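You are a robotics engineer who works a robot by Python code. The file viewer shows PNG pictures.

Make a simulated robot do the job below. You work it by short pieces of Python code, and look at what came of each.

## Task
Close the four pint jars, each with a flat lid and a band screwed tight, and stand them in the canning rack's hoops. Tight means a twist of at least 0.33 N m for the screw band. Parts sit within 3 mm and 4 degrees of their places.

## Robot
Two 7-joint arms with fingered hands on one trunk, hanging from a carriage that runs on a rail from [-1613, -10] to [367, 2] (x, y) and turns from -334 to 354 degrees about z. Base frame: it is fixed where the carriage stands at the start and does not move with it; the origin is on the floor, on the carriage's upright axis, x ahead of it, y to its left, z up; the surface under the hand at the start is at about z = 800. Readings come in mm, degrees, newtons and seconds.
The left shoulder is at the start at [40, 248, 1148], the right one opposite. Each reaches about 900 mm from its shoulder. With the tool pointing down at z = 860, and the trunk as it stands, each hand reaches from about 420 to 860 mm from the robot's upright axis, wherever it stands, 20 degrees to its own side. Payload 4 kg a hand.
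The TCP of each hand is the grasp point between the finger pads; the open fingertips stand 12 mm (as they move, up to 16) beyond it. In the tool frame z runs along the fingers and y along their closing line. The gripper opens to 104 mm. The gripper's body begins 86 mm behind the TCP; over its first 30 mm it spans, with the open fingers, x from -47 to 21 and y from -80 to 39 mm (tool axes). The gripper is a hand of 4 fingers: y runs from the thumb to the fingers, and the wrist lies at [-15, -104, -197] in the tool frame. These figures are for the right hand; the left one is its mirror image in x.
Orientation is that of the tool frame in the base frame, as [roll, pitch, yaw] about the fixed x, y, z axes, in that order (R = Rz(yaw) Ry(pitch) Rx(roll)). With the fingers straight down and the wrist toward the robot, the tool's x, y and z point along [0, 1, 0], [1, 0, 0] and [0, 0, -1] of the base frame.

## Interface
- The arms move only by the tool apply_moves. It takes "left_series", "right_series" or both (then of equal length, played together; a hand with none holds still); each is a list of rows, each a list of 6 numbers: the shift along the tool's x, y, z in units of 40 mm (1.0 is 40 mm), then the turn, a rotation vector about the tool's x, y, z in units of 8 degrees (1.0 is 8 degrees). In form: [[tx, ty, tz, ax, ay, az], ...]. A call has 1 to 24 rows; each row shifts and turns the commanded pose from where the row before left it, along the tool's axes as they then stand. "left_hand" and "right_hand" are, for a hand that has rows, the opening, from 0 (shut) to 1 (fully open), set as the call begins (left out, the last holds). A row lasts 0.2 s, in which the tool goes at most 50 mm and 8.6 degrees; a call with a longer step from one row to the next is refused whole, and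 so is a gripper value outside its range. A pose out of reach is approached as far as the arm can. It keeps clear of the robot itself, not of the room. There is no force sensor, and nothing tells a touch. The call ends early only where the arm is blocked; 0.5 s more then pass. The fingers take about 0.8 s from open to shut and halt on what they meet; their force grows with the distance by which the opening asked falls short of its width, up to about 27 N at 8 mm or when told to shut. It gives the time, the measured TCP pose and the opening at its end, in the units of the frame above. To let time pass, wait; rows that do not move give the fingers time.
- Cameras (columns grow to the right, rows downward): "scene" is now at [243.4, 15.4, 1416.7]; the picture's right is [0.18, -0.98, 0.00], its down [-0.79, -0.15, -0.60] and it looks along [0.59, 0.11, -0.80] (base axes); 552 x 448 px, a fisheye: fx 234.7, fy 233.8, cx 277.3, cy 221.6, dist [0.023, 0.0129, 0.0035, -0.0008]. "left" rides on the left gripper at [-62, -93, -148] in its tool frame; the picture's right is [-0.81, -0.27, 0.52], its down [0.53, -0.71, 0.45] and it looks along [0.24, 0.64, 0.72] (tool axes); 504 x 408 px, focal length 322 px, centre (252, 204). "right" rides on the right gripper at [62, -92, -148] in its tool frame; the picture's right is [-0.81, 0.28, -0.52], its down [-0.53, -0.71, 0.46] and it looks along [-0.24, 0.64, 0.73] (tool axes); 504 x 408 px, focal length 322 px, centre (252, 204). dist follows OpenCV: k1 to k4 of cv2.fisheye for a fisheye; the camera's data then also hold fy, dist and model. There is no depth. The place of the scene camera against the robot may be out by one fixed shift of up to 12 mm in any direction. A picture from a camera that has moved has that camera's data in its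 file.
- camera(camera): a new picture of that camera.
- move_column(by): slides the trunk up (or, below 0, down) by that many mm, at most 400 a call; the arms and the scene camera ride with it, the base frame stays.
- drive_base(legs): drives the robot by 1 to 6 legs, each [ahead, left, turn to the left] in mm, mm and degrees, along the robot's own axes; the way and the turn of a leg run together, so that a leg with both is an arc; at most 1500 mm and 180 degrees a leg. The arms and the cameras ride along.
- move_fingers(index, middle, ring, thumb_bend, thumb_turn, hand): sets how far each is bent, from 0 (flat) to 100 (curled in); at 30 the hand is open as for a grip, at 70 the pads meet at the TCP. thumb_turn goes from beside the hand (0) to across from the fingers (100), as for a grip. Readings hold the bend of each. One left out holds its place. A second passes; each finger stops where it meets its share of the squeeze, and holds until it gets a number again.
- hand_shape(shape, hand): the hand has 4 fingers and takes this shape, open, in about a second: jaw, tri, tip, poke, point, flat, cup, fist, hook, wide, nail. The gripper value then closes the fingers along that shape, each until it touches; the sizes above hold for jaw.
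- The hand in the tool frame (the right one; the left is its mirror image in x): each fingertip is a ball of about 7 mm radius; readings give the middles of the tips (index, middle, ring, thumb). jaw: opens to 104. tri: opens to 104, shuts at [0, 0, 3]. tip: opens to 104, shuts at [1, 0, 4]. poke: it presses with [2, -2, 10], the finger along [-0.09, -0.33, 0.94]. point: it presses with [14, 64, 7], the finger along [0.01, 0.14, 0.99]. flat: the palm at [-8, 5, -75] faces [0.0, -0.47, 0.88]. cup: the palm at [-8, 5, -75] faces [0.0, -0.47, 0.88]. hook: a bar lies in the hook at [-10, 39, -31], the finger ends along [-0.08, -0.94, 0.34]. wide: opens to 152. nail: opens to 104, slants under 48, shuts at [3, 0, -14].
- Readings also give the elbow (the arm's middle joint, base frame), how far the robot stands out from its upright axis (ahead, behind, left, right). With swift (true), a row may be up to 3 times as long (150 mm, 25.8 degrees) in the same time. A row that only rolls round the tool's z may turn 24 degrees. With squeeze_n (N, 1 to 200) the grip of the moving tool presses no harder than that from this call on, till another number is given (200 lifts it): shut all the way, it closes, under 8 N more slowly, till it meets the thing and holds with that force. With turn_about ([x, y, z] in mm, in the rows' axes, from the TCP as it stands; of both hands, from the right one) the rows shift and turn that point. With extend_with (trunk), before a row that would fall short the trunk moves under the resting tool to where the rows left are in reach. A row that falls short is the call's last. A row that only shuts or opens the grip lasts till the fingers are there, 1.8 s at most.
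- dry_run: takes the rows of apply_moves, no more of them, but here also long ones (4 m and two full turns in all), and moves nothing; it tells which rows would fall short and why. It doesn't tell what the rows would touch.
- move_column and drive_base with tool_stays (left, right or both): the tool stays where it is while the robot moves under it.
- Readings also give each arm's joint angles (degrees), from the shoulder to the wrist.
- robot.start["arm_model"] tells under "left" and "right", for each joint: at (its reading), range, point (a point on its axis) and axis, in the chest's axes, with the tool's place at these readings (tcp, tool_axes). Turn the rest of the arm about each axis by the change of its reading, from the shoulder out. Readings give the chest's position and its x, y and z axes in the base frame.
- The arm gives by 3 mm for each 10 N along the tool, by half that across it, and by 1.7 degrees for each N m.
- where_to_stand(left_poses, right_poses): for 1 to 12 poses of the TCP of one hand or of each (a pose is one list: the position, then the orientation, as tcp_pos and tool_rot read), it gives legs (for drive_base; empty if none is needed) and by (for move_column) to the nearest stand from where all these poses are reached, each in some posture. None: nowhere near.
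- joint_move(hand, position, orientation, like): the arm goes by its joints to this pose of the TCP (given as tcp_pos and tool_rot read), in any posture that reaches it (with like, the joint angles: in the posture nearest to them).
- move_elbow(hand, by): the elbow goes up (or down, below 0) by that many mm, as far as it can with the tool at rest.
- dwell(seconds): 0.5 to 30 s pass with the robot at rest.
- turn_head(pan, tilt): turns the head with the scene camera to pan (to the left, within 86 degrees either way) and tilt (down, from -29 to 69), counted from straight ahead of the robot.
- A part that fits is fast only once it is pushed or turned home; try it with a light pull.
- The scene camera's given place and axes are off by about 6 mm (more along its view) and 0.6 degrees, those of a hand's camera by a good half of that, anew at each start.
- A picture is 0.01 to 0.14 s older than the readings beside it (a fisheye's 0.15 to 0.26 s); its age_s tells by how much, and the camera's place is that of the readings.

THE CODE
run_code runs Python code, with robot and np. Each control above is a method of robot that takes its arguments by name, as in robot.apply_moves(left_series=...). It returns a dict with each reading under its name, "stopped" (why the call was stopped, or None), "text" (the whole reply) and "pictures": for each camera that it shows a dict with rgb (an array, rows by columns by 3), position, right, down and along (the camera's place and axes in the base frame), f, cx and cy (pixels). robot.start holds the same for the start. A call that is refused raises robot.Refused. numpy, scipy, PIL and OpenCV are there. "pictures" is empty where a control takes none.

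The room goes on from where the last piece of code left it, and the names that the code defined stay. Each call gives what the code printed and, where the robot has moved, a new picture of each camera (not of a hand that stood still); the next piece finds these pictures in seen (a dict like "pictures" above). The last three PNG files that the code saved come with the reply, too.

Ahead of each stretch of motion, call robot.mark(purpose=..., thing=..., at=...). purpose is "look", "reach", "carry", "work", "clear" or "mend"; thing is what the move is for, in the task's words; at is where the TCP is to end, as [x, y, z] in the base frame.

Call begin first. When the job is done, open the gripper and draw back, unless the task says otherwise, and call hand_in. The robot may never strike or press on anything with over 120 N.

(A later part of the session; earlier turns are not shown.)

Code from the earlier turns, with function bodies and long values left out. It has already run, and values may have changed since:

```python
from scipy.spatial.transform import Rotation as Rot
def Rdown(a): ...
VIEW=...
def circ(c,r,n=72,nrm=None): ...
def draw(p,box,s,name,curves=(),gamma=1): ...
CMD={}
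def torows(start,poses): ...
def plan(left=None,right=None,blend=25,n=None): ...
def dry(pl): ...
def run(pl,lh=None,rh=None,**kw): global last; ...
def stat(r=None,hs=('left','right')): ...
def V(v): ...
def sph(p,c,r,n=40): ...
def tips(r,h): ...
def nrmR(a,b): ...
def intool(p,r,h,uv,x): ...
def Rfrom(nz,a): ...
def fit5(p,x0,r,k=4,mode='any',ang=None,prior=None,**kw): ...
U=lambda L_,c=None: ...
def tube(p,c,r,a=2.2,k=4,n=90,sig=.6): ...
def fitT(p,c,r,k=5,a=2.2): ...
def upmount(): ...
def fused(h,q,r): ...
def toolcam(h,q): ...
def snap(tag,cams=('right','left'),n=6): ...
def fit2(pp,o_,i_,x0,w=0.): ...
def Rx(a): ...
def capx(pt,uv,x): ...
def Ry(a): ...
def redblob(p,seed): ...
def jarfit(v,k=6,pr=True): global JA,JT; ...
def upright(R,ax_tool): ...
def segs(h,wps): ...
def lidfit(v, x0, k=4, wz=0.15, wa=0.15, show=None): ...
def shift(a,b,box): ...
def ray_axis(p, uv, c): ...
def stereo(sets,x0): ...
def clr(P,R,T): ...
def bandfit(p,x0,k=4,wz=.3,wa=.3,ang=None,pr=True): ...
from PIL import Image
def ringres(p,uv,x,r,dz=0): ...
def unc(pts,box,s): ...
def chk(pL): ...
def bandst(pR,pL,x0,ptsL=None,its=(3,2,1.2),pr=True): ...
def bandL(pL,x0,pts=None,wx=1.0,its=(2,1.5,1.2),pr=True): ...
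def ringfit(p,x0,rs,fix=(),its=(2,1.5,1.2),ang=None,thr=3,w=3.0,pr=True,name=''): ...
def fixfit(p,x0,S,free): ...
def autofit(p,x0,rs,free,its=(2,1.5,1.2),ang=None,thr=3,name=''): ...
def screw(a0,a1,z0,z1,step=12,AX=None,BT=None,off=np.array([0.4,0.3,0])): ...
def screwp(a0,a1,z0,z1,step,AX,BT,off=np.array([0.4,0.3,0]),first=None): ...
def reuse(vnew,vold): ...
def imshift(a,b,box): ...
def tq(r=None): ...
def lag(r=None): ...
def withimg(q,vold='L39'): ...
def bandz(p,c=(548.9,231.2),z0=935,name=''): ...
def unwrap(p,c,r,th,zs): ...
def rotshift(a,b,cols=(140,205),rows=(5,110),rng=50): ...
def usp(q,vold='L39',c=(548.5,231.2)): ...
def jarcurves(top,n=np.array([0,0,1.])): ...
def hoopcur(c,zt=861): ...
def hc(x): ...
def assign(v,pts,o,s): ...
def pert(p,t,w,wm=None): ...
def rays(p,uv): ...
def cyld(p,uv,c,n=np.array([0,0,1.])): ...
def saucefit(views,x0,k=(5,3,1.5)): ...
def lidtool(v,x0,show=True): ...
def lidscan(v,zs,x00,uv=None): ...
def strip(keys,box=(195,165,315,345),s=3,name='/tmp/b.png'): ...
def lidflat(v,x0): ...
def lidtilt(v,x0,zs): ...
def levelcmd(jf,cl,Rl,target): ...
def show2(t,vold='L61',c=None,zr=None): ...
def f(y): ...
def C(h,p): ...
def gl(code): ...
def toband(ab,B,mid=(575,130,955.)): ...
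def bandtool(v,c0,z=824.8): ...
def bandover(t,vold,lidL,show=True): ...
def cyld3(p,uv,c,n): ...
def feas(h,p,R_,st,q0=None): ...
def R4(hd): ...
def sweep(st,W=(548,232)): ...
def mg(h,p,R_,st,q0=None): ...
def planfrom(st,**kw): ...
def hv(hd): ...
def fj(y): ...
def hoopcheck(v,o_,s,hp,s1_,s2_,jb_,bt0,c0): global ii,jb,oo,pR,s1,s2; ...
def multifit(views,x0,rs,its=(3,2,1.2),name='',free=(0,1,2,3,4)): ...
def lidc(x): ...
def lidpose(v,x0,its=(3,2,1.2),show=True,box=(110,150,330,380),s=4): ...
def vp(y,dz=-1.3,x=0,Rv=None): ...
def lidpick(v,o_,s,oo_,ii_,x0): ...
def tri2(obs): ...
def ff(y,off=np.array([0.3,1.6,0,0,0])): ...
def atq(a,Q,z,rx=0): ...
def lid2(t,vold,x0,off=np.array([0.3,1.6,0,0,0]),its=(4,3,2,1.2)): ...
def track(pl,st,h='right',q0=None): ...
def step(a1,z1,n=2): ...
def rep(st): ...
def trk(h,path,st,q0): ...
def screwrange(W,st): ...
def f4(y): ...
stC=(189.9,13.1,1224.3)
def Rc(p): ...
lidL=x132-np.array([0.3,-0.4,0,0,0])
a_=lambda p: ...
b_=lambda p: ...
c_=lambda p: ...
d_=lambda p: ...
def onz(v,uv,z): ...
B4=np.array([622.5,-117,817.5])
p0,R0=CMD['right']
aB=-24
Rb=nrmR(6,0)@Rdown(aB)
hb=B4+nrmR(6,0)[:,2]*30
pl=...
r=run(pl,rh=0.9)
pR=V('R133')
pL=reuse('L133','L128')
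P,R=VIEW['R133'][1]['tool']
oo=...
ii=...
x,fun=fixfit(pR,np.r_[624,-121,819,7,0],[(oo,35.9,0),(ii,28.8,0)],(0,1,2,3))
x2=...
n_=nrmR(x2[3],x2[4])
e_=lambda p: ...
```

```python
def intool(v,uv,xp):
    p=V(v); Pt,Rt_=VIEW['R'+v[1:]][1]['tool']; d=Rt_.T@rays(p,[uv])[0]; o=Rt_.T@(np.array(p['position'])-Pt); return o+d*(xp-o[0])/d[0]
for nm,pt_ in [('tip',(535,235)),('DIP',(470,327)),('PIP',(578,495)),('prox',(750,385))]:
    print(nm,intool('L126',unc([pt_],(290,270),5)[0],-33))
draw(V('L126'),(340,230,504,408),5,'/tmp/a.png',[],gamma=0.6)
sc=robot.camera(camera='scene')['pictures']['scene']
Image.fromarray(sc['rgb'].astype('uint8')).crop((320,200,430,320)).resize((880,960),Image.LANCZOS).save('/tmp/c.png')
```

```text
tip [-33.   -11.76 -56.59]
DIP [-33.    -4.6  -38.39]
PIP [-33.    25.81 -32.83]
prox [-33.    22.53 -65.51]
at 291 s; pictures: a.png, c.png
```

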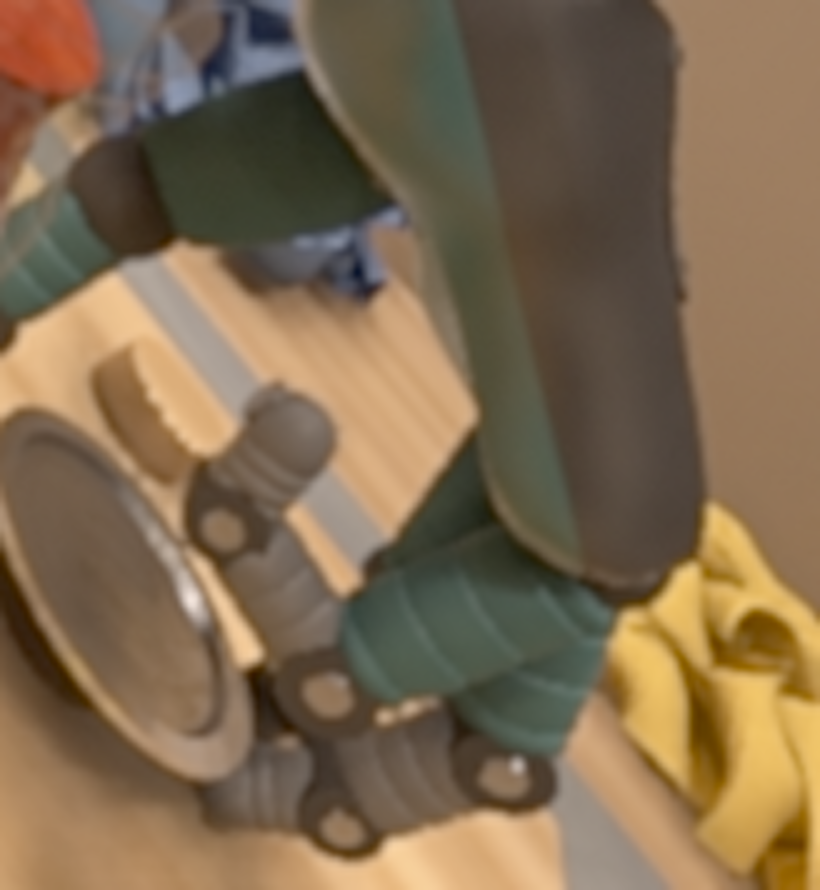

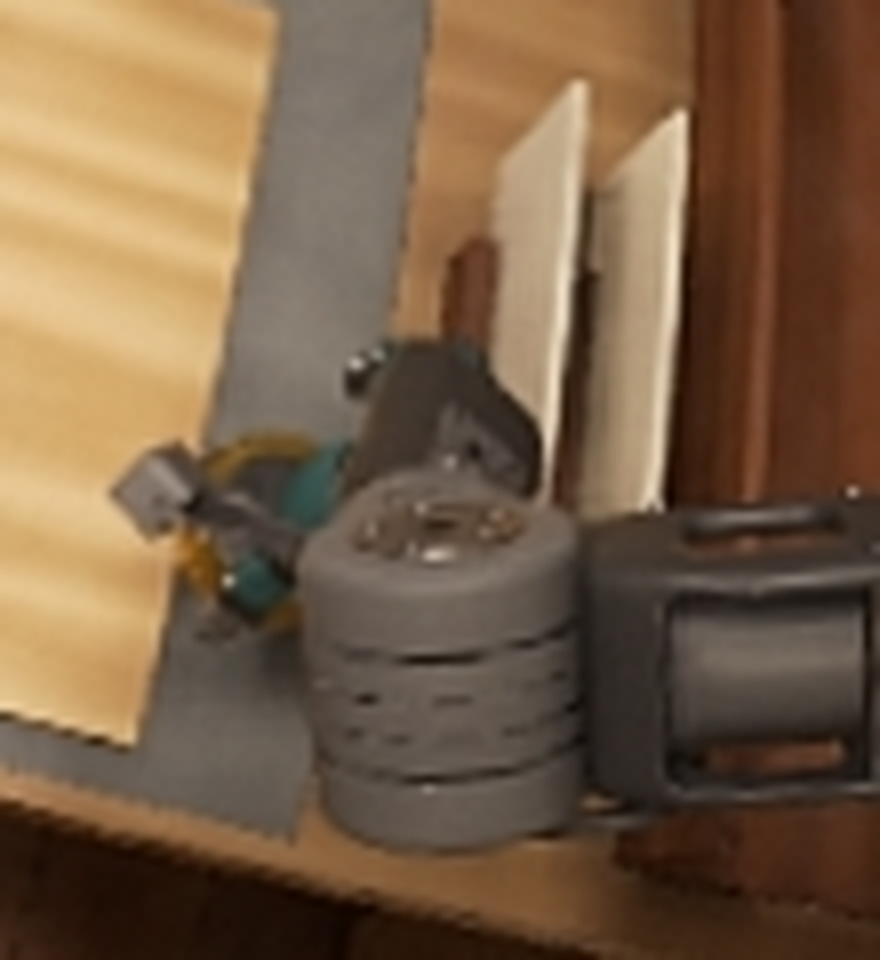

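```python
B4=np.array([623.3,-120.4,818.8]); aB=-23
Rb=nrmR(9.7,0)@Rdown(aB)
p0,R0=CMD['right']; e=P-p0; print(e)
pg=B4-Rb@np.array([0.3,0.3,1.3]); pc=pg-np.r_[0.8*e[:2],0]
nz=nrmR(9.7,0)[:,2]
pl={'right':[(pc+nz*18,nrmR(8.5,0)@Rdown(aB)),(pc+nz*9,Rb),(pc+nz*3,Rb),(pc,Rb)]}
print(dry(pl)); track(pl,stC)
robot.mark(purpose='reach',thing='screw band 4',at=[float(v) for v in pg])
r=run(pl); stat(r,['right'])
snap('134',cams=('right',))
pR=V('R134'); P,R=VIEW['R134'][1]['tool']
x2=autofit(pR,np.r_[B4,10.5,0],[(35.9,0),(28.8,0),(36.6,-15)],(0,1),its=(4,3,2,1.2),name='band'); print(R.T@(x2[:3]-P))
x2=autofit(pR,x2,[(35.9,0),(28.8,0),(36.6,-15)],(0,1,2,3,4),its=(1.5,1.2),name='band'); print(R.T@(x2[:3]-P),np.degrees(R.T@nrmR(x2[3],x2[4])[:,2]))
strip(['R134','R102'],box=(160,165,310,385),s=4,name='/tmp/b.png')
```

```text
[ 1.26 -1.03 -0.18]
every row is in reach
right fingertips at the last pose, as now bent (base frame): [[676.0, -133.0, 814.0], [669.0, -150.0, 811.0], [607.0, -150.0, 871.0], [572.0, -100.0, 821.0]]
  q [  88.   54. -130.  132. -154.   77.  -43.] err 0.1 0.1 elbow [ 544. -429. 1199.] min y -436 margin 9
t 291.7 stopped None chest [191.6, 1.2, 1227.9]
right pos [ 623.8 -121.1  820.9] rot [-176.1, -9.0, 66.7] err [ 1.9  -1.14  0.85] [0.1  0.04 0.01] w 95.0
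   q [87.9, 54.8, -129.4, 132.4, -154.5, 76.8, -42.8] elbow [540.5, -427.8, 1198.3]
   tips [[8.4, 54.1, 3.6], [-8.4, 53.6, 3.6], [-25.0, -7.0, -55.3], [0.4, -54.6, 2.7]] bend [34.0, 34.0, 95.0, 33.0, 98.0]
band [ 622.45 -120.25  818.8    10.5     0.  ] inl 136 of 162
[-0.02 -0.19  1.98]
band [ 621.45 -119.8   821.3     9.91    0.96] inl 143 of 174
[ 0.39 -1.45 -0.4 ] [  0.25   0.92 -57.29]
at 292 s; pictures: scene, right, b.png
```

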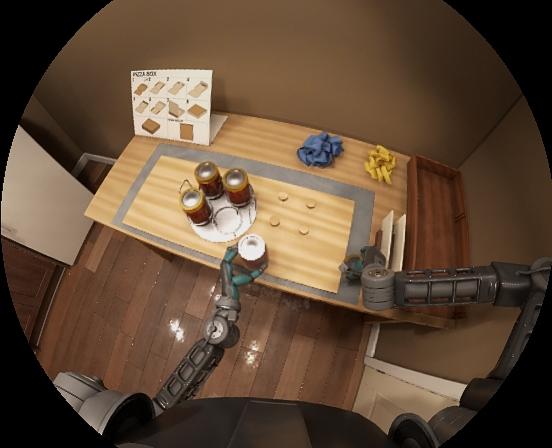

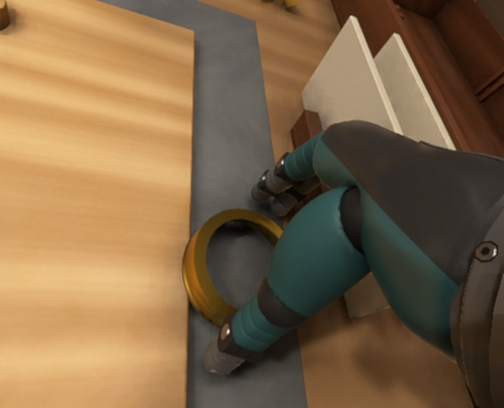

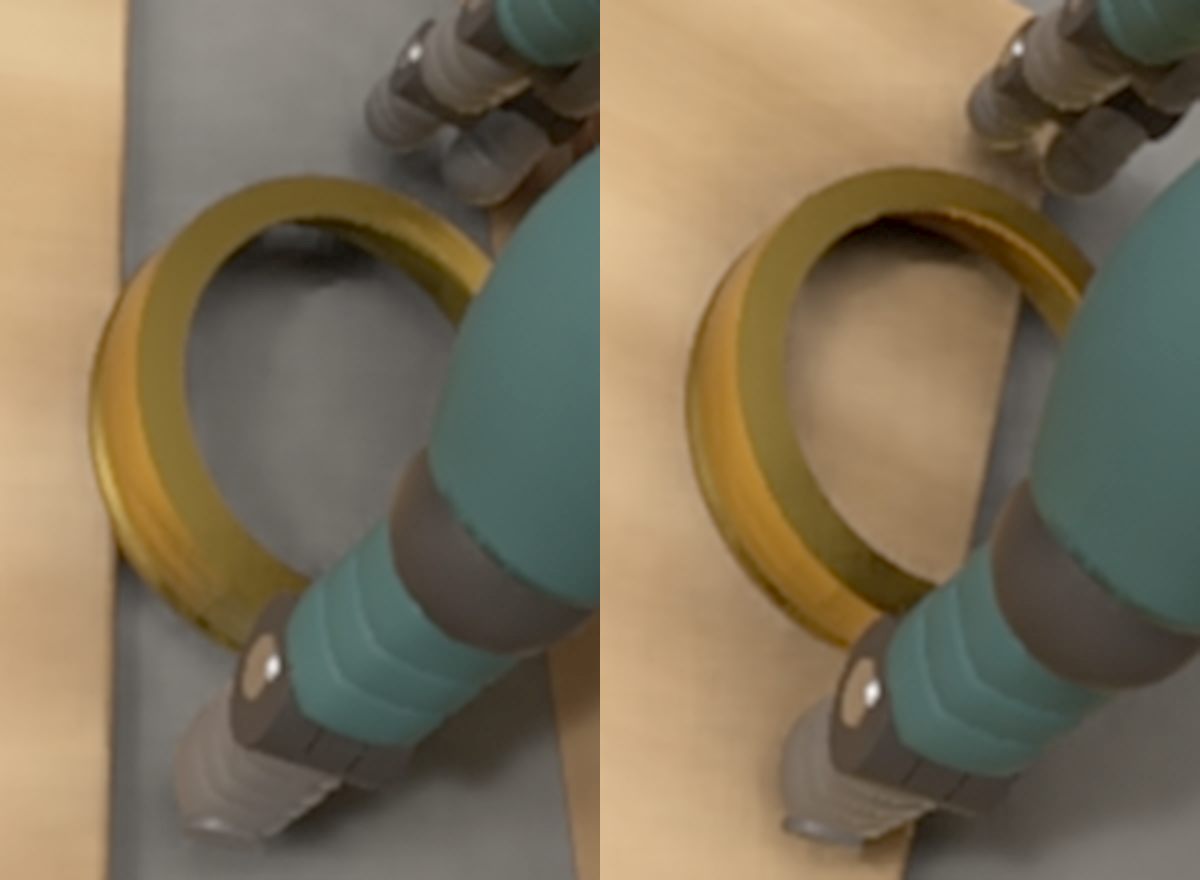

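```python
p0,R0=CMD['right']
r=run({'right':[(p0,R0)]},rh=0,squeeze_n=12); stat(r,['right'])
snap('135',cams=('right',))
pR=V('R135'); P,R=VIEW['R135'][1]['tool']
x2=autofit(pR,np.r_[B4,10.5,0],[(35.9,0),(28.8,0),(36.6,-15)],(0,1),its=(4,3,2,1.2),name='band'); print(R.T@(x2[:3]-P))
x2=autofit(pR,x2,[(35.9,0),(28.8,0),(36.6,-15)],(0,1,2,3,4),its=(1.5,1.2),name='band'); print(R.T@(x2[:3]-P),np.degrees(R.T@nrmR(x2[3],x2[4])[:,2]))
strip(['R135','R103'],box=(160,165,310,385),s=4,name='/tmp/b.png')
```

```text
t 293.3 stopped None chest [191.7, 1.2, 1227.9]
right pos [ 624.  -121.3  821.2] rot [-176.3, -9.0, 66.7] err [ 2.1  -1.34  1.15] [ 0.02 -0.14 -0.02] w 72.5
   q [87.9, 54.8, -129.4, 132.4, -154.4, 76.8, -42.8] elbow [540.5, -427.8, 1198.3]
   tips [[8.9, 41.3, 4.6], [-10.0, 42.5, 3.7], [-25.0, -7.0, -55.3], [0.1, -45.1, 2.9]] bend [44.0, 43.0, 95.0, 41.0, 99.0]
band [ 623.59 -121.16  818.8    10.5     0.  ] inl 127 of 166
[-0.32  0.82  2.21]
band [ 623.28 -120.88  819.25   11.5     0.64] inl 139 of 160
[-0.12  0.39  1.81] [ -1.34   1.37 -57.26]
at 293 s; pictures: scene, right, b.png
```

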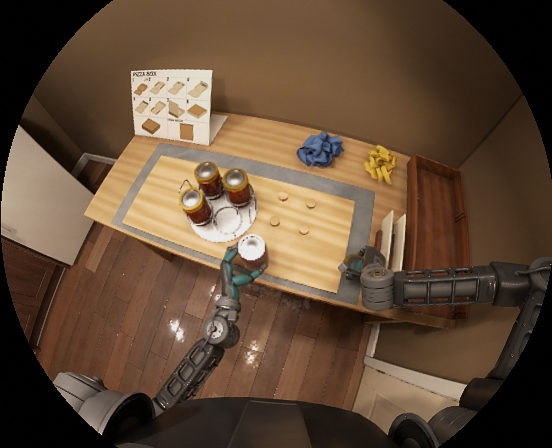

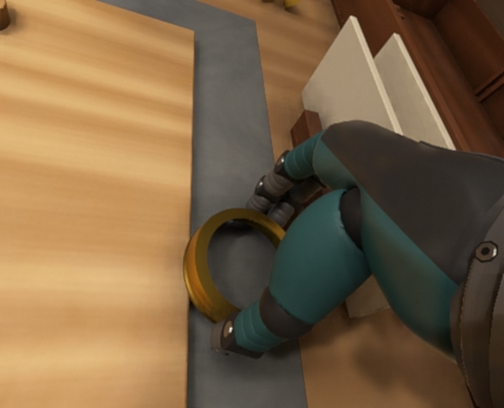

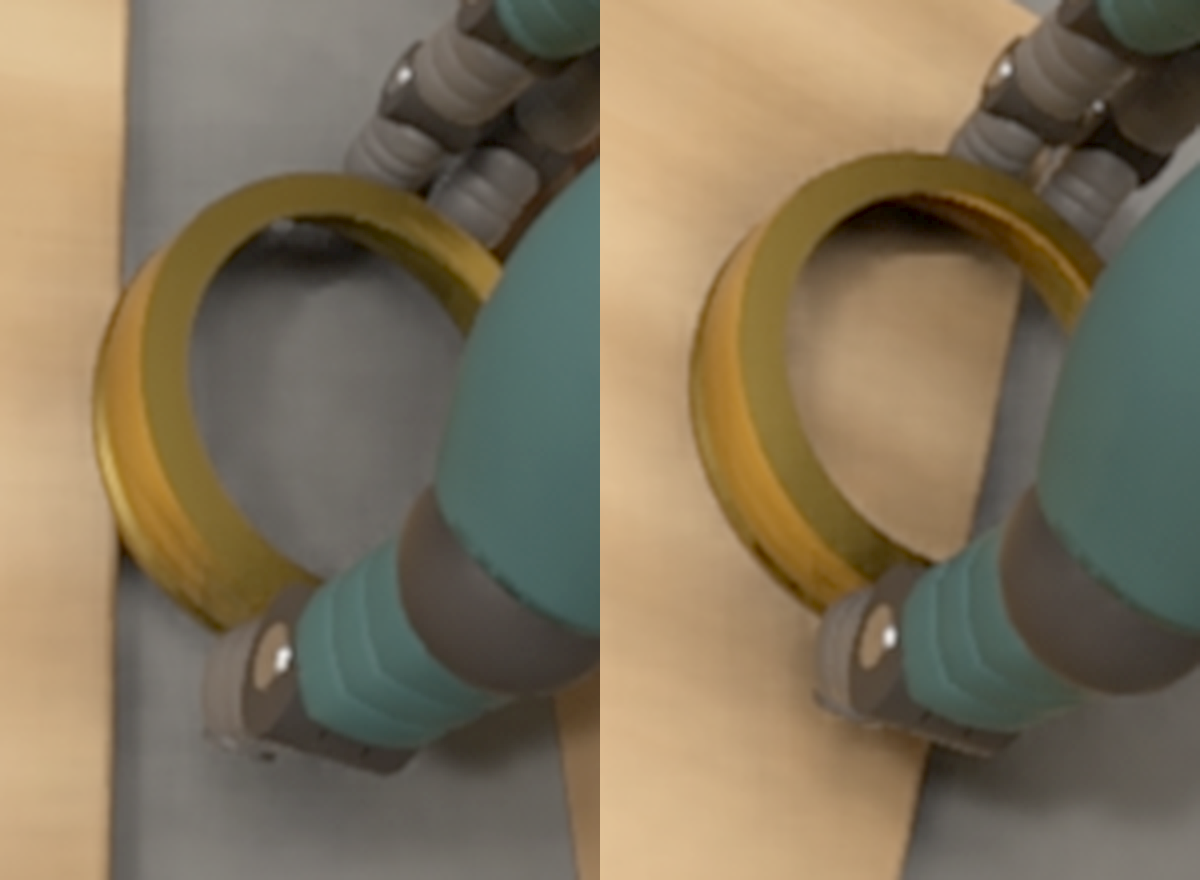

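```python
last=robot.dwell(seconds=0.6); stat(last,['right'])
snap('136',cams=('right',))
strip(['R135','R136','R103'],box=(160,165,310,385),s=4,name='/tmp/b.png')
```

```text
t 293.9 stopped None chest [191.7, 1.1, 1227.9]
right pos [ 624.  -121.3  821.2] rot [-176.1, -9.0, 66.7] err [ 2.1  -1.34  1.15] [0.1  0.04 0.01] w 67.5
   q [87.9, 54.8, -129.4, 132.4, -154.4, 76.8, -42.8] elbow [540.5, -427.8, 1198.3]
   tips [[9.0, 39.4, 4.4], [-9.0, 40.0, 4.3], [-24.7, -7.4, -60.3], [0.6, -42.5, 3.0]] bend [44.0, 45.0, 99.0, 44.0, 99.0]
at 294 s; pictures: scene, right, b.png
```

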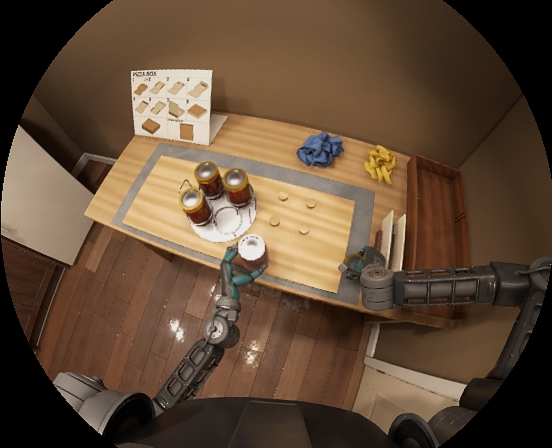

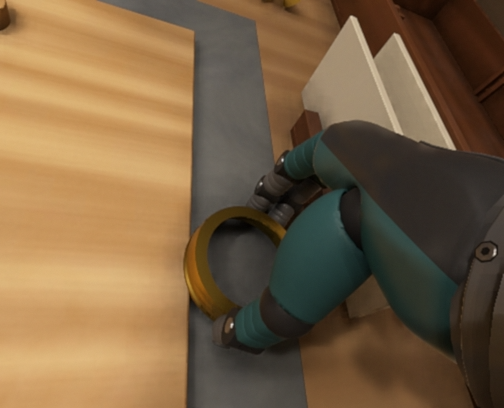

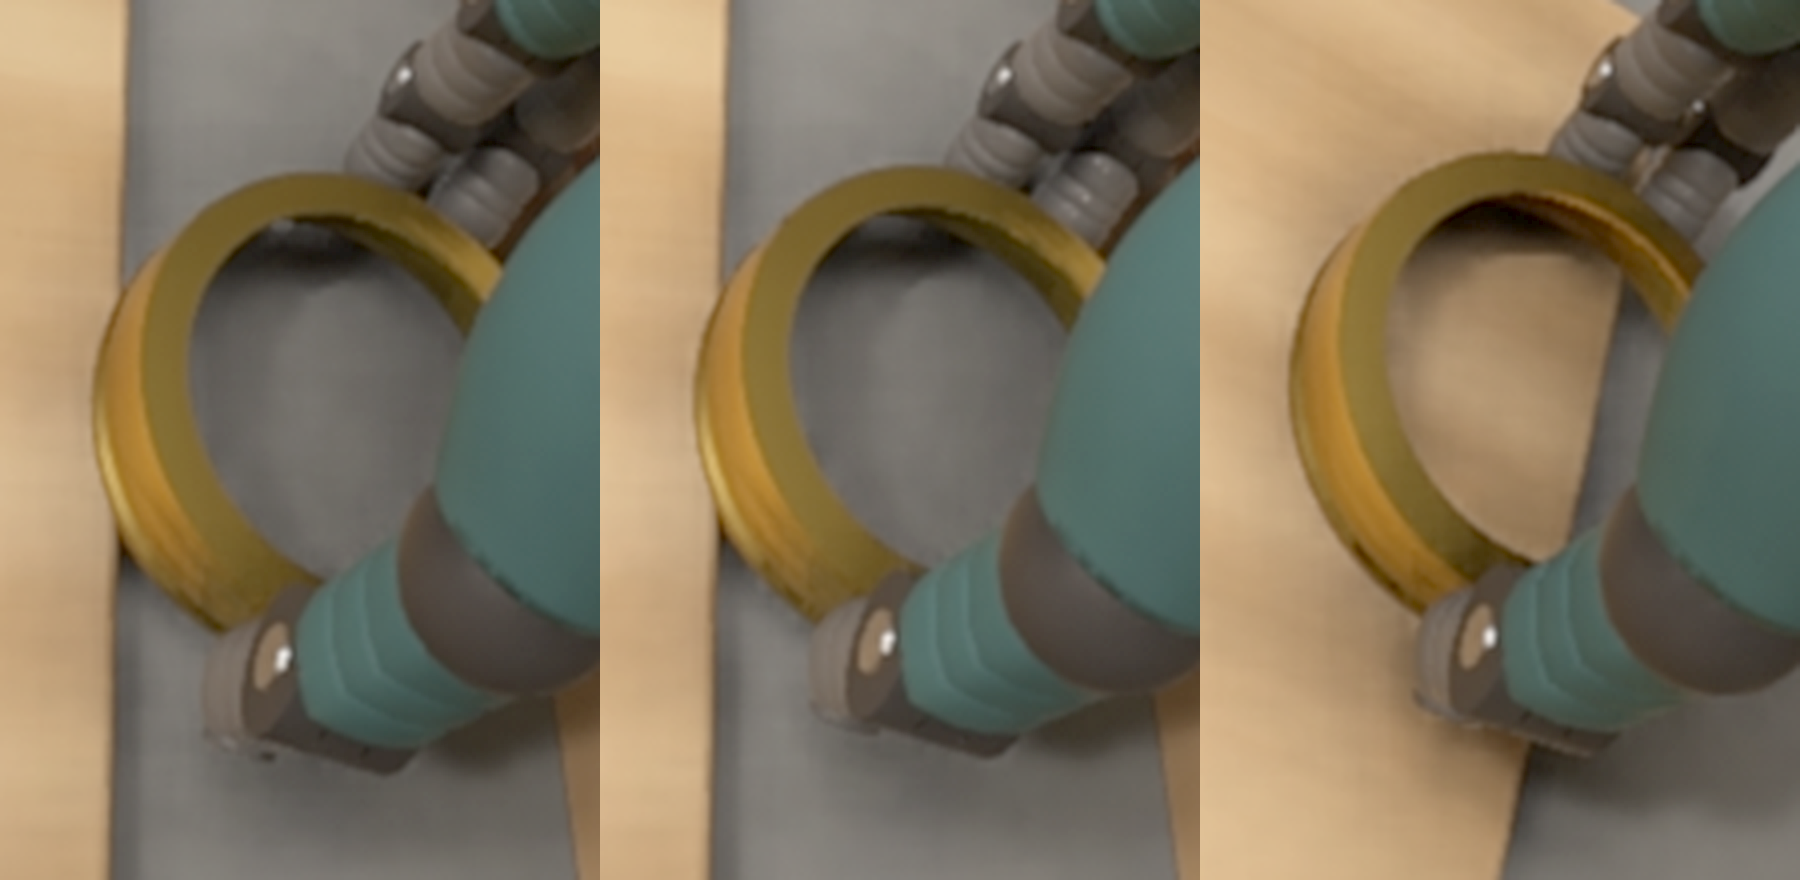

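```python
p0,R0=CMD['right']; JR=np.array([558.3,169.5])
for a0 in (75,82):
    Rb=Rdown(a0); BT=np.array([0,1.5,0]); pe=np.r_[JR,956]-Rb@BT
    pl=plan(right=[(p0+[2,4,28],nrmR(7,0)@Rdown(-23)),(np.array([630,-40,900.]),Rdown(-15)),(np.array([600,90,985.]),Rdown(28)),(pe+[2,-3,20],Rdown(a0-8)),(pe,Rb)])
    pl['right']=[(p0+[0,-1,7],R0)]+pl['right']
    print(a0,len(pl['right'])); q=track(pl,stC); print(dry(pl))
    sp=screwp(a0,a0-325,940,934.4,15,JR,BT,first=6)
    q2=track({'right':sp},stC,q0=q)
    allp=pl['right'][2::3]+[pl['right'][-1]]+sp[1::2]+[sp[-1]]
    print(len(allp),robot.dry_run(right_series=torows(CMD['right'],allp))['text'])
```

```text
75 17
  q [ 100.   24. -110.  118. -117.   42. -133.] err 0.2 0.1 elbow [ 607. -266. 1265.] min y -433 margin 10
every row is in reach
right fingertips at the last pose, as now bent (base frame): [[560.0, 208.0, 952.0], [578.0, 203.0, 952.0], [581.0, 154.0, 1017.0], [548.0, 126.0, 953.0]]
  q [ 110.   16. -125.  106.  -53.   24.  144.] err 0.2 0.1 elbow [ 598. -227. 1314.] min y -266 margin 7
18 every row is in reach
right fingertips at the last pose, as now bent (base frame): [[537.0, 201.0, 930.0], [554.0, 207.0, 930.0], [585.0, 169.0, 995.0], [574.0, 127.0, 931.0]]
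82 17
  q [ 107.   21. -117.  117. -109.   32. -141.] err 0.2 0.1 elbow [ 601. -255. 1302.] min y -433 margin 10
every row is in reach
right fingertips at the last pose, as now bent (base frame): [[556.0, 208.0, 952.0], [574.0, 205.0, 952.0], [583.0, 156.0, 1017.0], [553.0, 125.0, 953.0]]
  q [ 100.   20. -114.  103.  -61.   35.  140.] err 0.2 0.1 elbow [ 608. -245. 1264.] min y -263 margin 7
18 every row is in reach
right fingertips at the last pose, as now bent (base frame): [[533.0, 198.0, 930.0], [549.0, 206.0, 930.0], [585.0, 172.0, 995.0], [578.0, 129.0, 931.0]]
at 294 s; pictures: scene
```

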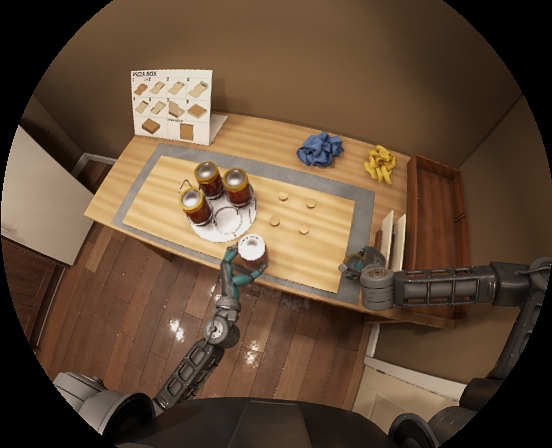

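```python
a0=80; Rb=Rdown(a0); pe=np.r_[JR,956]-Rb@BT
pl=plan(right=[(p0+[2,4,28],nrmR(7,0)@Rdown(-23)),(np.array([630,-40,900.]),Rdown(-15)),(np.array([600,90,985.]),Rdown(28)),(pe+[2,-3,20],Rdown(a0-8)),(pe,Rb)])
pl['right']=[(p0+[0,-0.5,7],R0)]+pl['right']
robot.mark(purpose='carry',thing='screw band onto jar 4',at=[float(v) for v in pe])
r=run(pl); stat(r)
snap('137')
xl,xb=bandover('137','L128',lidL); print(lidL)
pR=V('R137')
draw(pR,(120,180,320,370),5,'/tmp/b.png',[circ(np.r_[JR,933.4],32.8),circ(np.r_[JR,933.4],27.8),circ(np.r_[JR,812],36),circ(np.r_[JR,895],38.2)],gamma=0.6)
```

```text
t 298.5 stopped None chest [190.5, 0.7, 1224.7]
left pos [552.8 170.  865.7] rot [-178.5, 75.4, 151.8] err [-0.93  1.11  0.72] [-0.06  0.25 -0.04] w 69.6
   q [-36.3, 12.9, -26.1, 124.8, -74.1, -25.4, 153.0] elbow [-0.6, 274.5, 952.0]
   tips [[-5.7, 48.4, 5.7], [11.6, 45.7, 4.6], [27.9, 45.1, 1.0], [0.9, -40.7, 3.1]] bend [36.0, 40.0, 42.0, 49.0, 100.0]
right pos [559.  167.3 954.9] rot [-180.0, 0.3, 170.0] err [ 0.96 -0.72 -1.1 ] [-0.05 -0.3   0.  ] w 68.5
   q [102.9, 23.3, -113.8, 117.5, -112.7, 36.5, -139.7] elbow [605.5, -259.9, 1283.2]
   tips [[9.0, 39.4, 4.4], [-9.0, 40.0, 4.3], [-25.3, -5.3, -65.9], [0.6, -42.5, 3.0]] bend [44.0, 45.0, 100.0, 44.0, 99.0]
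band L [559.98 165.88 954.79  -0.31  -1.71] 117
band R [558.92 168.23 954.79  -0.31  -1.71] inl 112 of 132
 in tool [0.3 1.2 0.4]
lid - band: lateral 4.99 depth -1.84 lat dir [-0.14  0.99]
[557.47 170.57 933.     0.09   0.51]
at 298 s; pictures: scene, right, a.png, b.png
```

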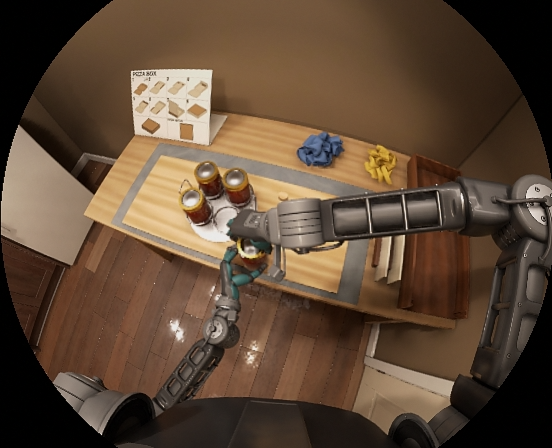

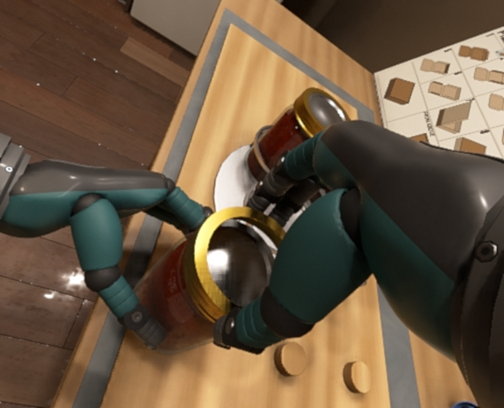

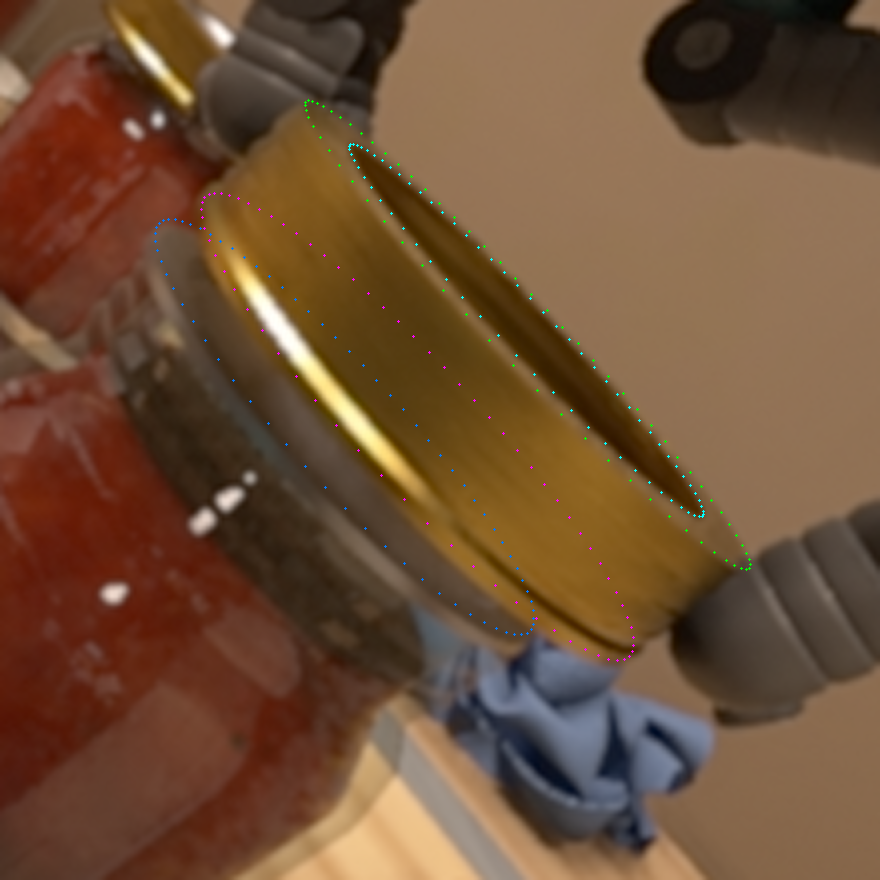

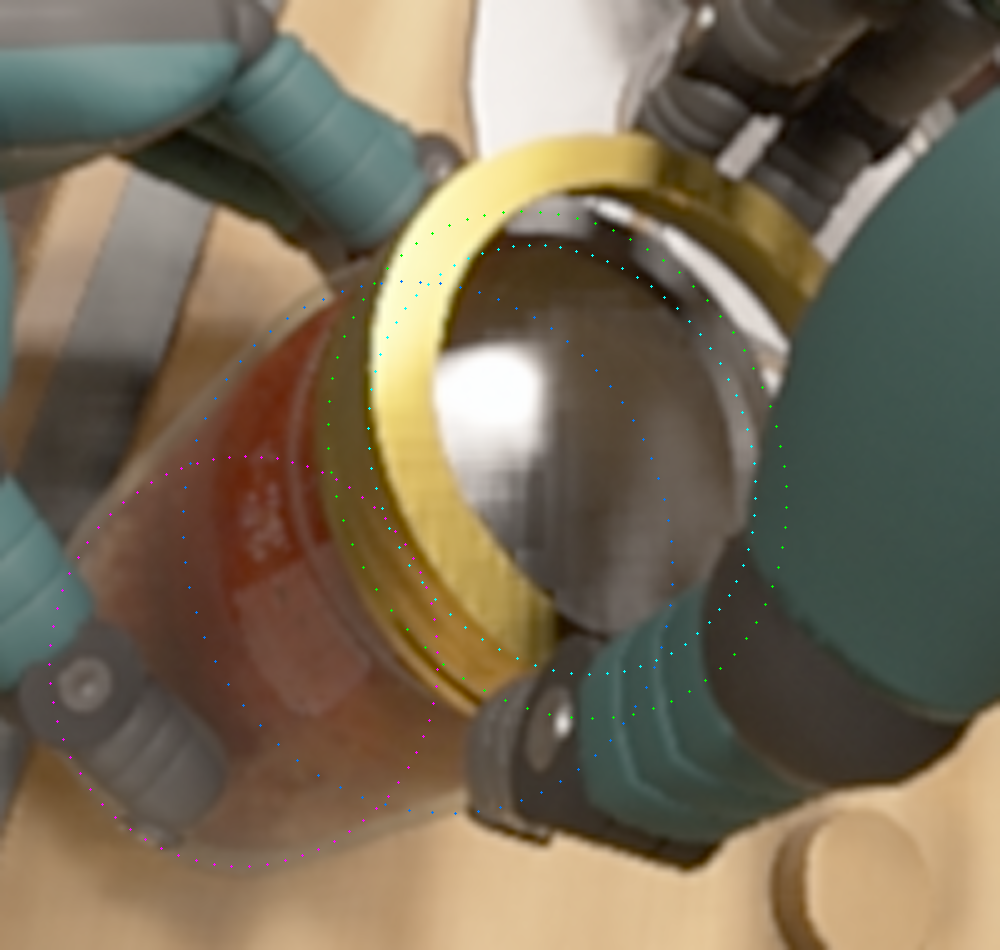

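```python
p0,R0=CMD['right']
c=np.array(xb[:3]); 
p1,R1=levelcmd((c,nrmR(-0.2,-1.3)[:,2]),p0,R0,[c[0]+0.3,c[1]+3.6,951.0])
robot.mark(purpose='carry',thing='screw band onto jar 4',at=[float(p1[0]),float(p1[1]),942.])
r=run({'right':[(p1+[0,-0.5,2],R1),(p1,R1)]}); stat(r,['right'])
snap('138')
lidL=np.r_[557.9,170.0,932.8,0,0]
xl,xb=bandover('138','L128',lidL)
pR=V('R138')
draw(pR,(120,180,320,370),5,'/tmp/b.png',[circ(np.r_[xb[:2],933.4],32.8),circ(np.r_[xb[:2],933.4],27.8),circ(np.r_[xb[:2],812],36),circ(np.r_[xb[:2],895],38.2)],gamma=0.6)
```

```text
t 299.3 stopped None chest [190.5, 0.7, 1224.7]
right pos [557.4 170.9 951.1] rot [-179.9, -1.4, 170.0] err [-0.97 -0.72 -1.13] [-0.06  0.1   0.  ] w 68.5
   q [102.2, 23.0, -113.8, 116.1, -110.5, 35.3, -141.4] elbow [606.7, -262.4, 1277.8]
   tips [[9.0, 39.4, 4.4], [-9.0, 40.0, 4.3], [-25.3, -5.3, -65.9], [0.6, -42.5, 3.0]] bend [44.0, 45.0, 100.0, 44.0, 99.0]
band L [559.96 169.35 951.26  -0.1   -0.07] 116
band R [557.66 170.56 951.26  -0.1   -0.07] inl 88 of 127
 in tool [ 0.2  0.4 -0.4]
lid - band: lateral 0.93 depth -1.95 lat dir [-0.13  0.99]
at 299 s; pictures: scene, right, a.png, b.png
```

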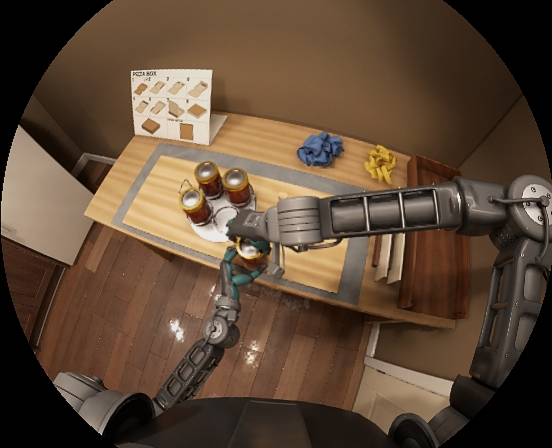

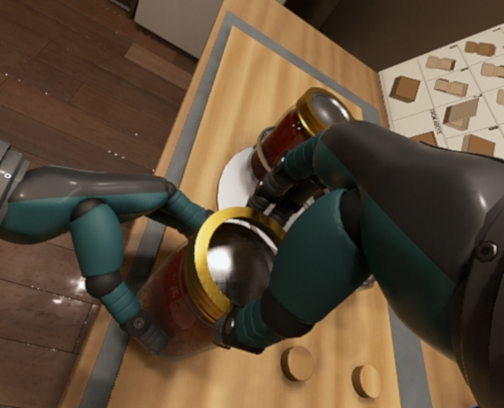

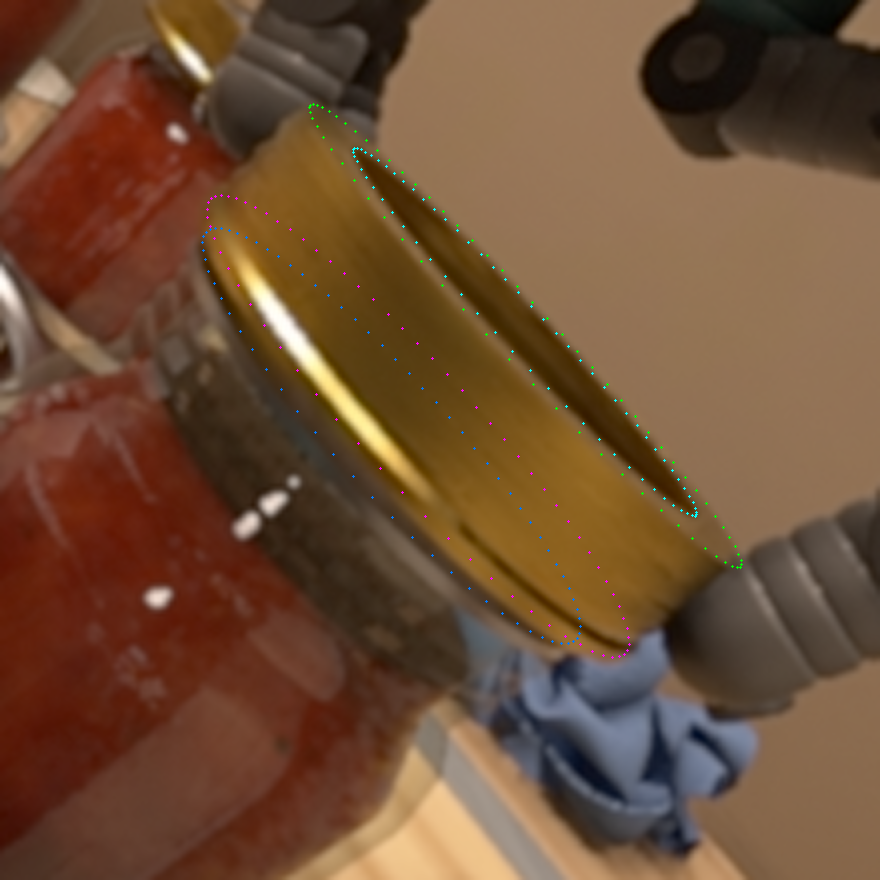

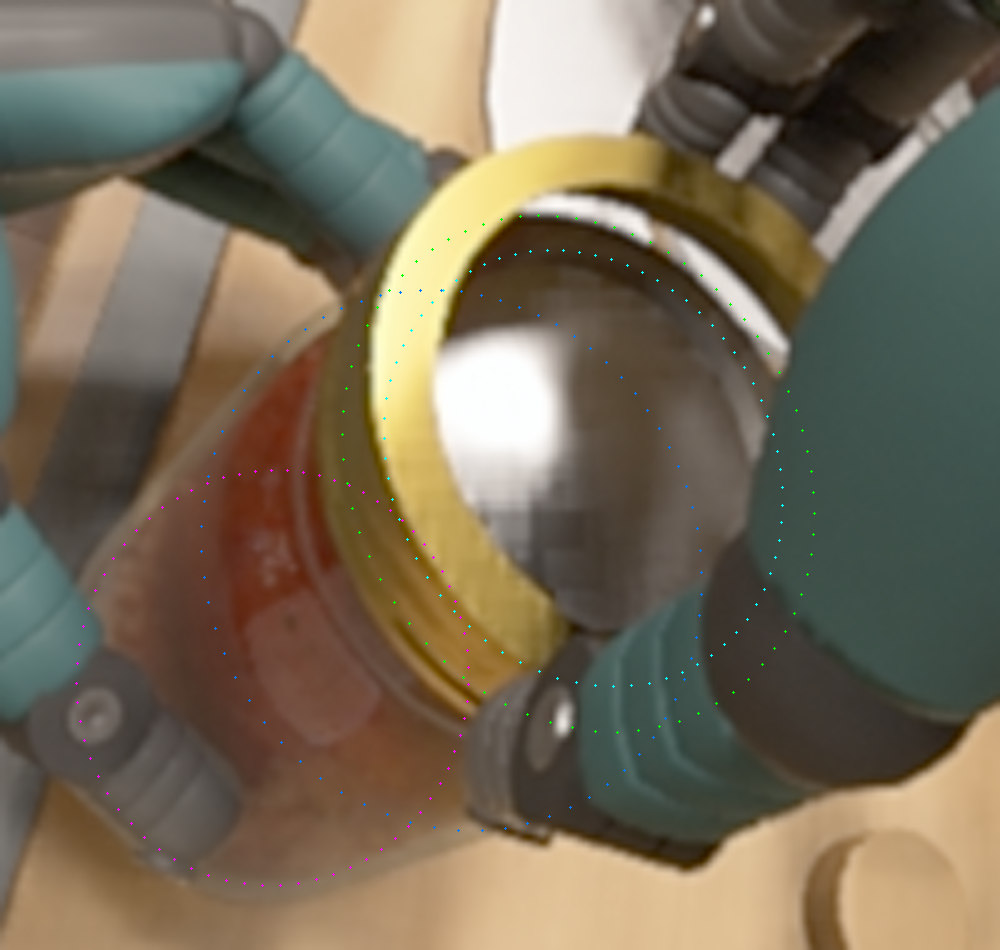

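```python
p0,R0=CMD['right']
r=run({'right':[(p0+[0,0.5,dz],R0) for dz in (-2.5,-5.5,-8,-9.8)]}); stat(r,['right'])
snap('139')
xl,xb=bandover('139','L128',lidL)
strip(['R138','R139'],box=(160,165,310,365),s=4,name='/tmp/b.png')
```

```text
t 300.5 stopped None chest [190.4, 0.6, 1224.7]
right pos [559.5 170.2 941.6] rot [-179.9, -1.4, 170.0] err [ 1.13 -1.92 -0.83] [-0.06  0.1   0.  ] w 68.5
   q [101.1, 22.6, -114.3, 115.5, -112.0, 35.0, -140.8] elbow [606.4, -256.4, 1271.5]
   tips [[9.0, 39.4, 4.4], [-9.0, 40.0, 4.3], [-25.3, -5.3, -65.9], [0.6, -42.5, 3.0]] bend [44.0, 45.0, 100.0, 44.0, 99.0]
band L [560.97 169.57 941.21   0.05   0.12] 102
band R [559.53 171.64 941.21   0.05   0.12] inl 106 of 139
 in tool [0.2 1.1 0.7]
lid - band: lateral 0.84 depth -2.98 lat dir [-0.13  0.99]
at 301 s; pictures: scene, right, a.png, b.png
```

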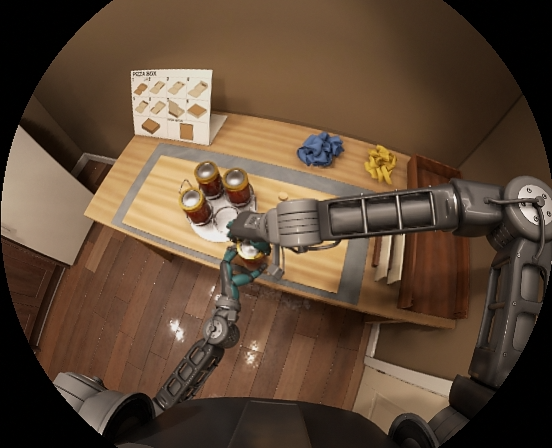

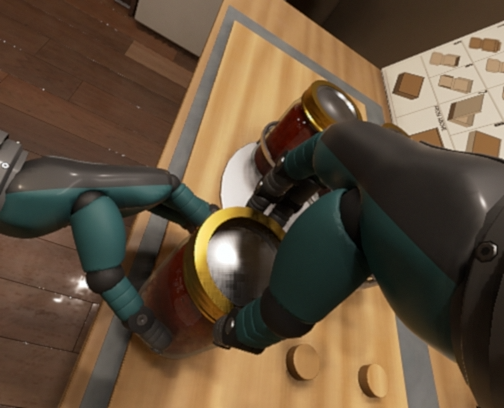

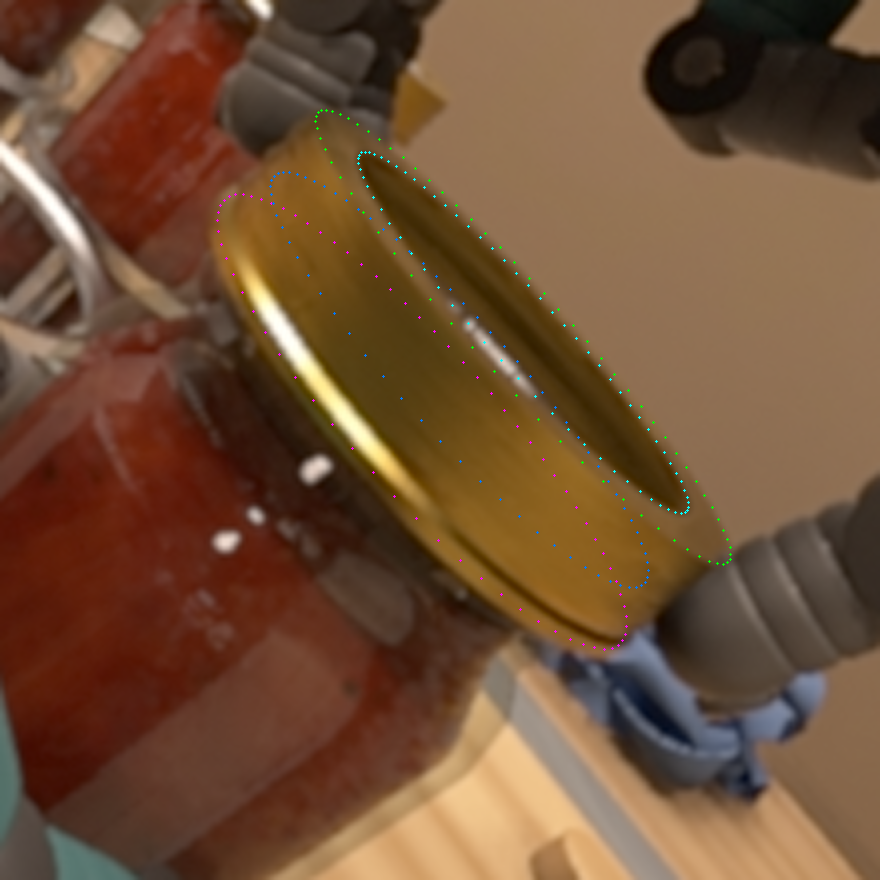

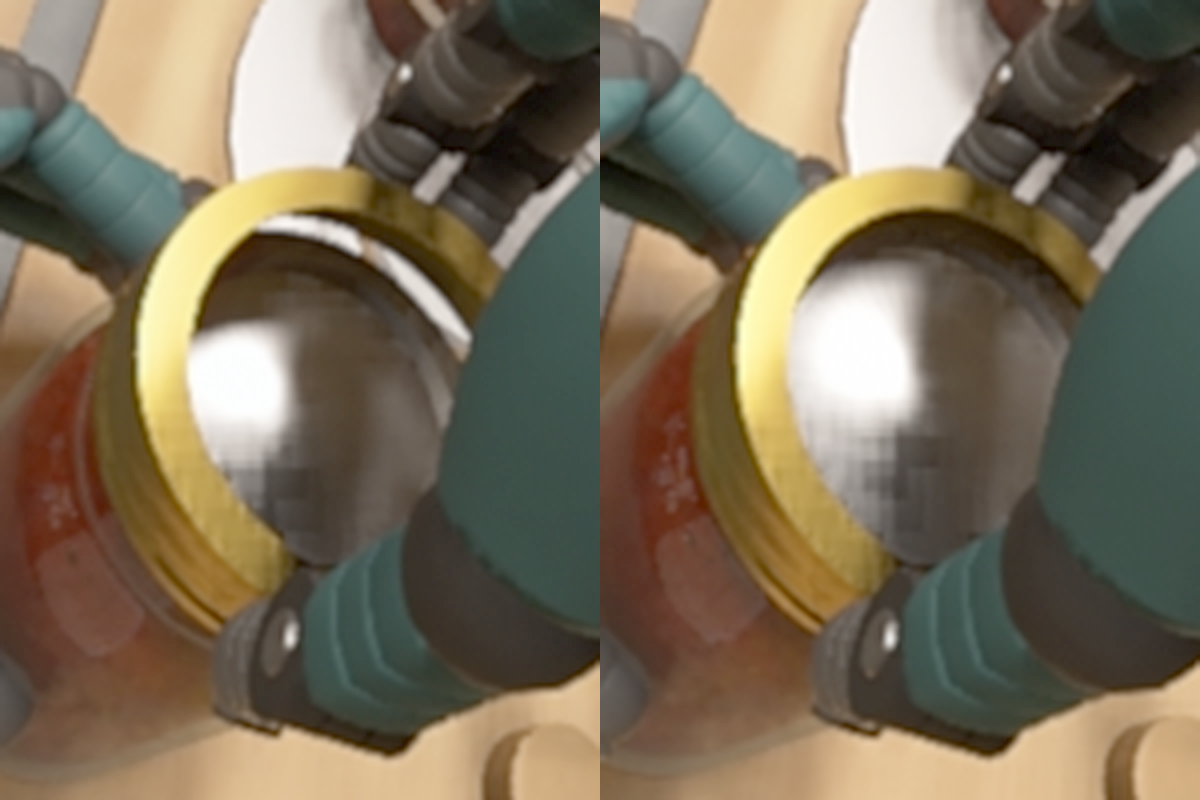

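```python
p0,R0=CMD['right']
AX=np.array([558.5,172.0]); BT=np.array([0,0.7,0]); z0=941.0
path=screwp(80,-245,z0,z0-5.6,15,AX,BT,first=6)
Rm=Rot.from_matrix(np.array([R0,Rdown(80)])).mean().as_matrix()
path=[(np.r_[(p0[:2]+path[0][0][:2])/2,z0+0.2],Rm)]+path
pl={'right':path}; print(len(path),dry(pl))
robot.mark(purpose='work',thing='screw band on jar 4',at=[float(v) for v in path[-1][0]])
r=run(pl); stat(r)
snap('140')
xl,xb=bandover('140','L128',lidL); print(lag())
```

```text
24 every row is in reach
right fingertips at the last pose, as now bent (base frame): [[535.0, 202.0, 932.0], [551.0, 210.0, 932.0], [584.0, 176.0, 1002.0], [577.0, 132.0, 933.0]]
t 305.8 stopped None chest [190.0, 2.3, 1224.2]
left pos [553.  169.9 865.7] rot [-179.0, 75.4, 151.4] err [-0.73  1.01  0.72] [0.05 0.19 0.04] w 69.6
   q [-36.2, 13.1, -26.2, 124.9, -74.0, -25.3, 152.8] elbow [1.2, 275.8, 950.5]
   tips [[-4.9, 49.7, 6.0], [11.0, 44.9, 5.2], [28.5, 43.7, 1.2], [-0.3, -41.0, 3.3]] bend [35.0, 40.0, 42.0, 49.0, 99.0]
right pos [558.6 169.7 935.6] rot [179.9, -0.1, -154.9] err [ 0.2  -1.37  0.2 ] [0.05 0.13 0.1 ] w 67.4
   q [82.6, 24.7, -96.0, 104.0, -81.5, 49.2, 150.9] elbow [604.8, -268.6, 1181.2]
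   tips [[9.0, 39.4, 4.4], [-9.0, 40.0, 4.3], [-25.3, -5.3, -65.9], [0.6, -42.5, 3.0]] bend [44.0, 45.0, 100.0, 44.0, 99.0]
band L [560.88 169.32 935.35  -0.11   0.16] 97
band R [557.6  171.44 935.35  -0.11   0.16] inl 94 of 125
 in tool [0.4 2.  0.7]
lid - band: lateral 1.07 depth -2.86 lat dir [-0.13  0.99]
0.10000000000005116
at 306 s; pictures: scene, right, a.png
```

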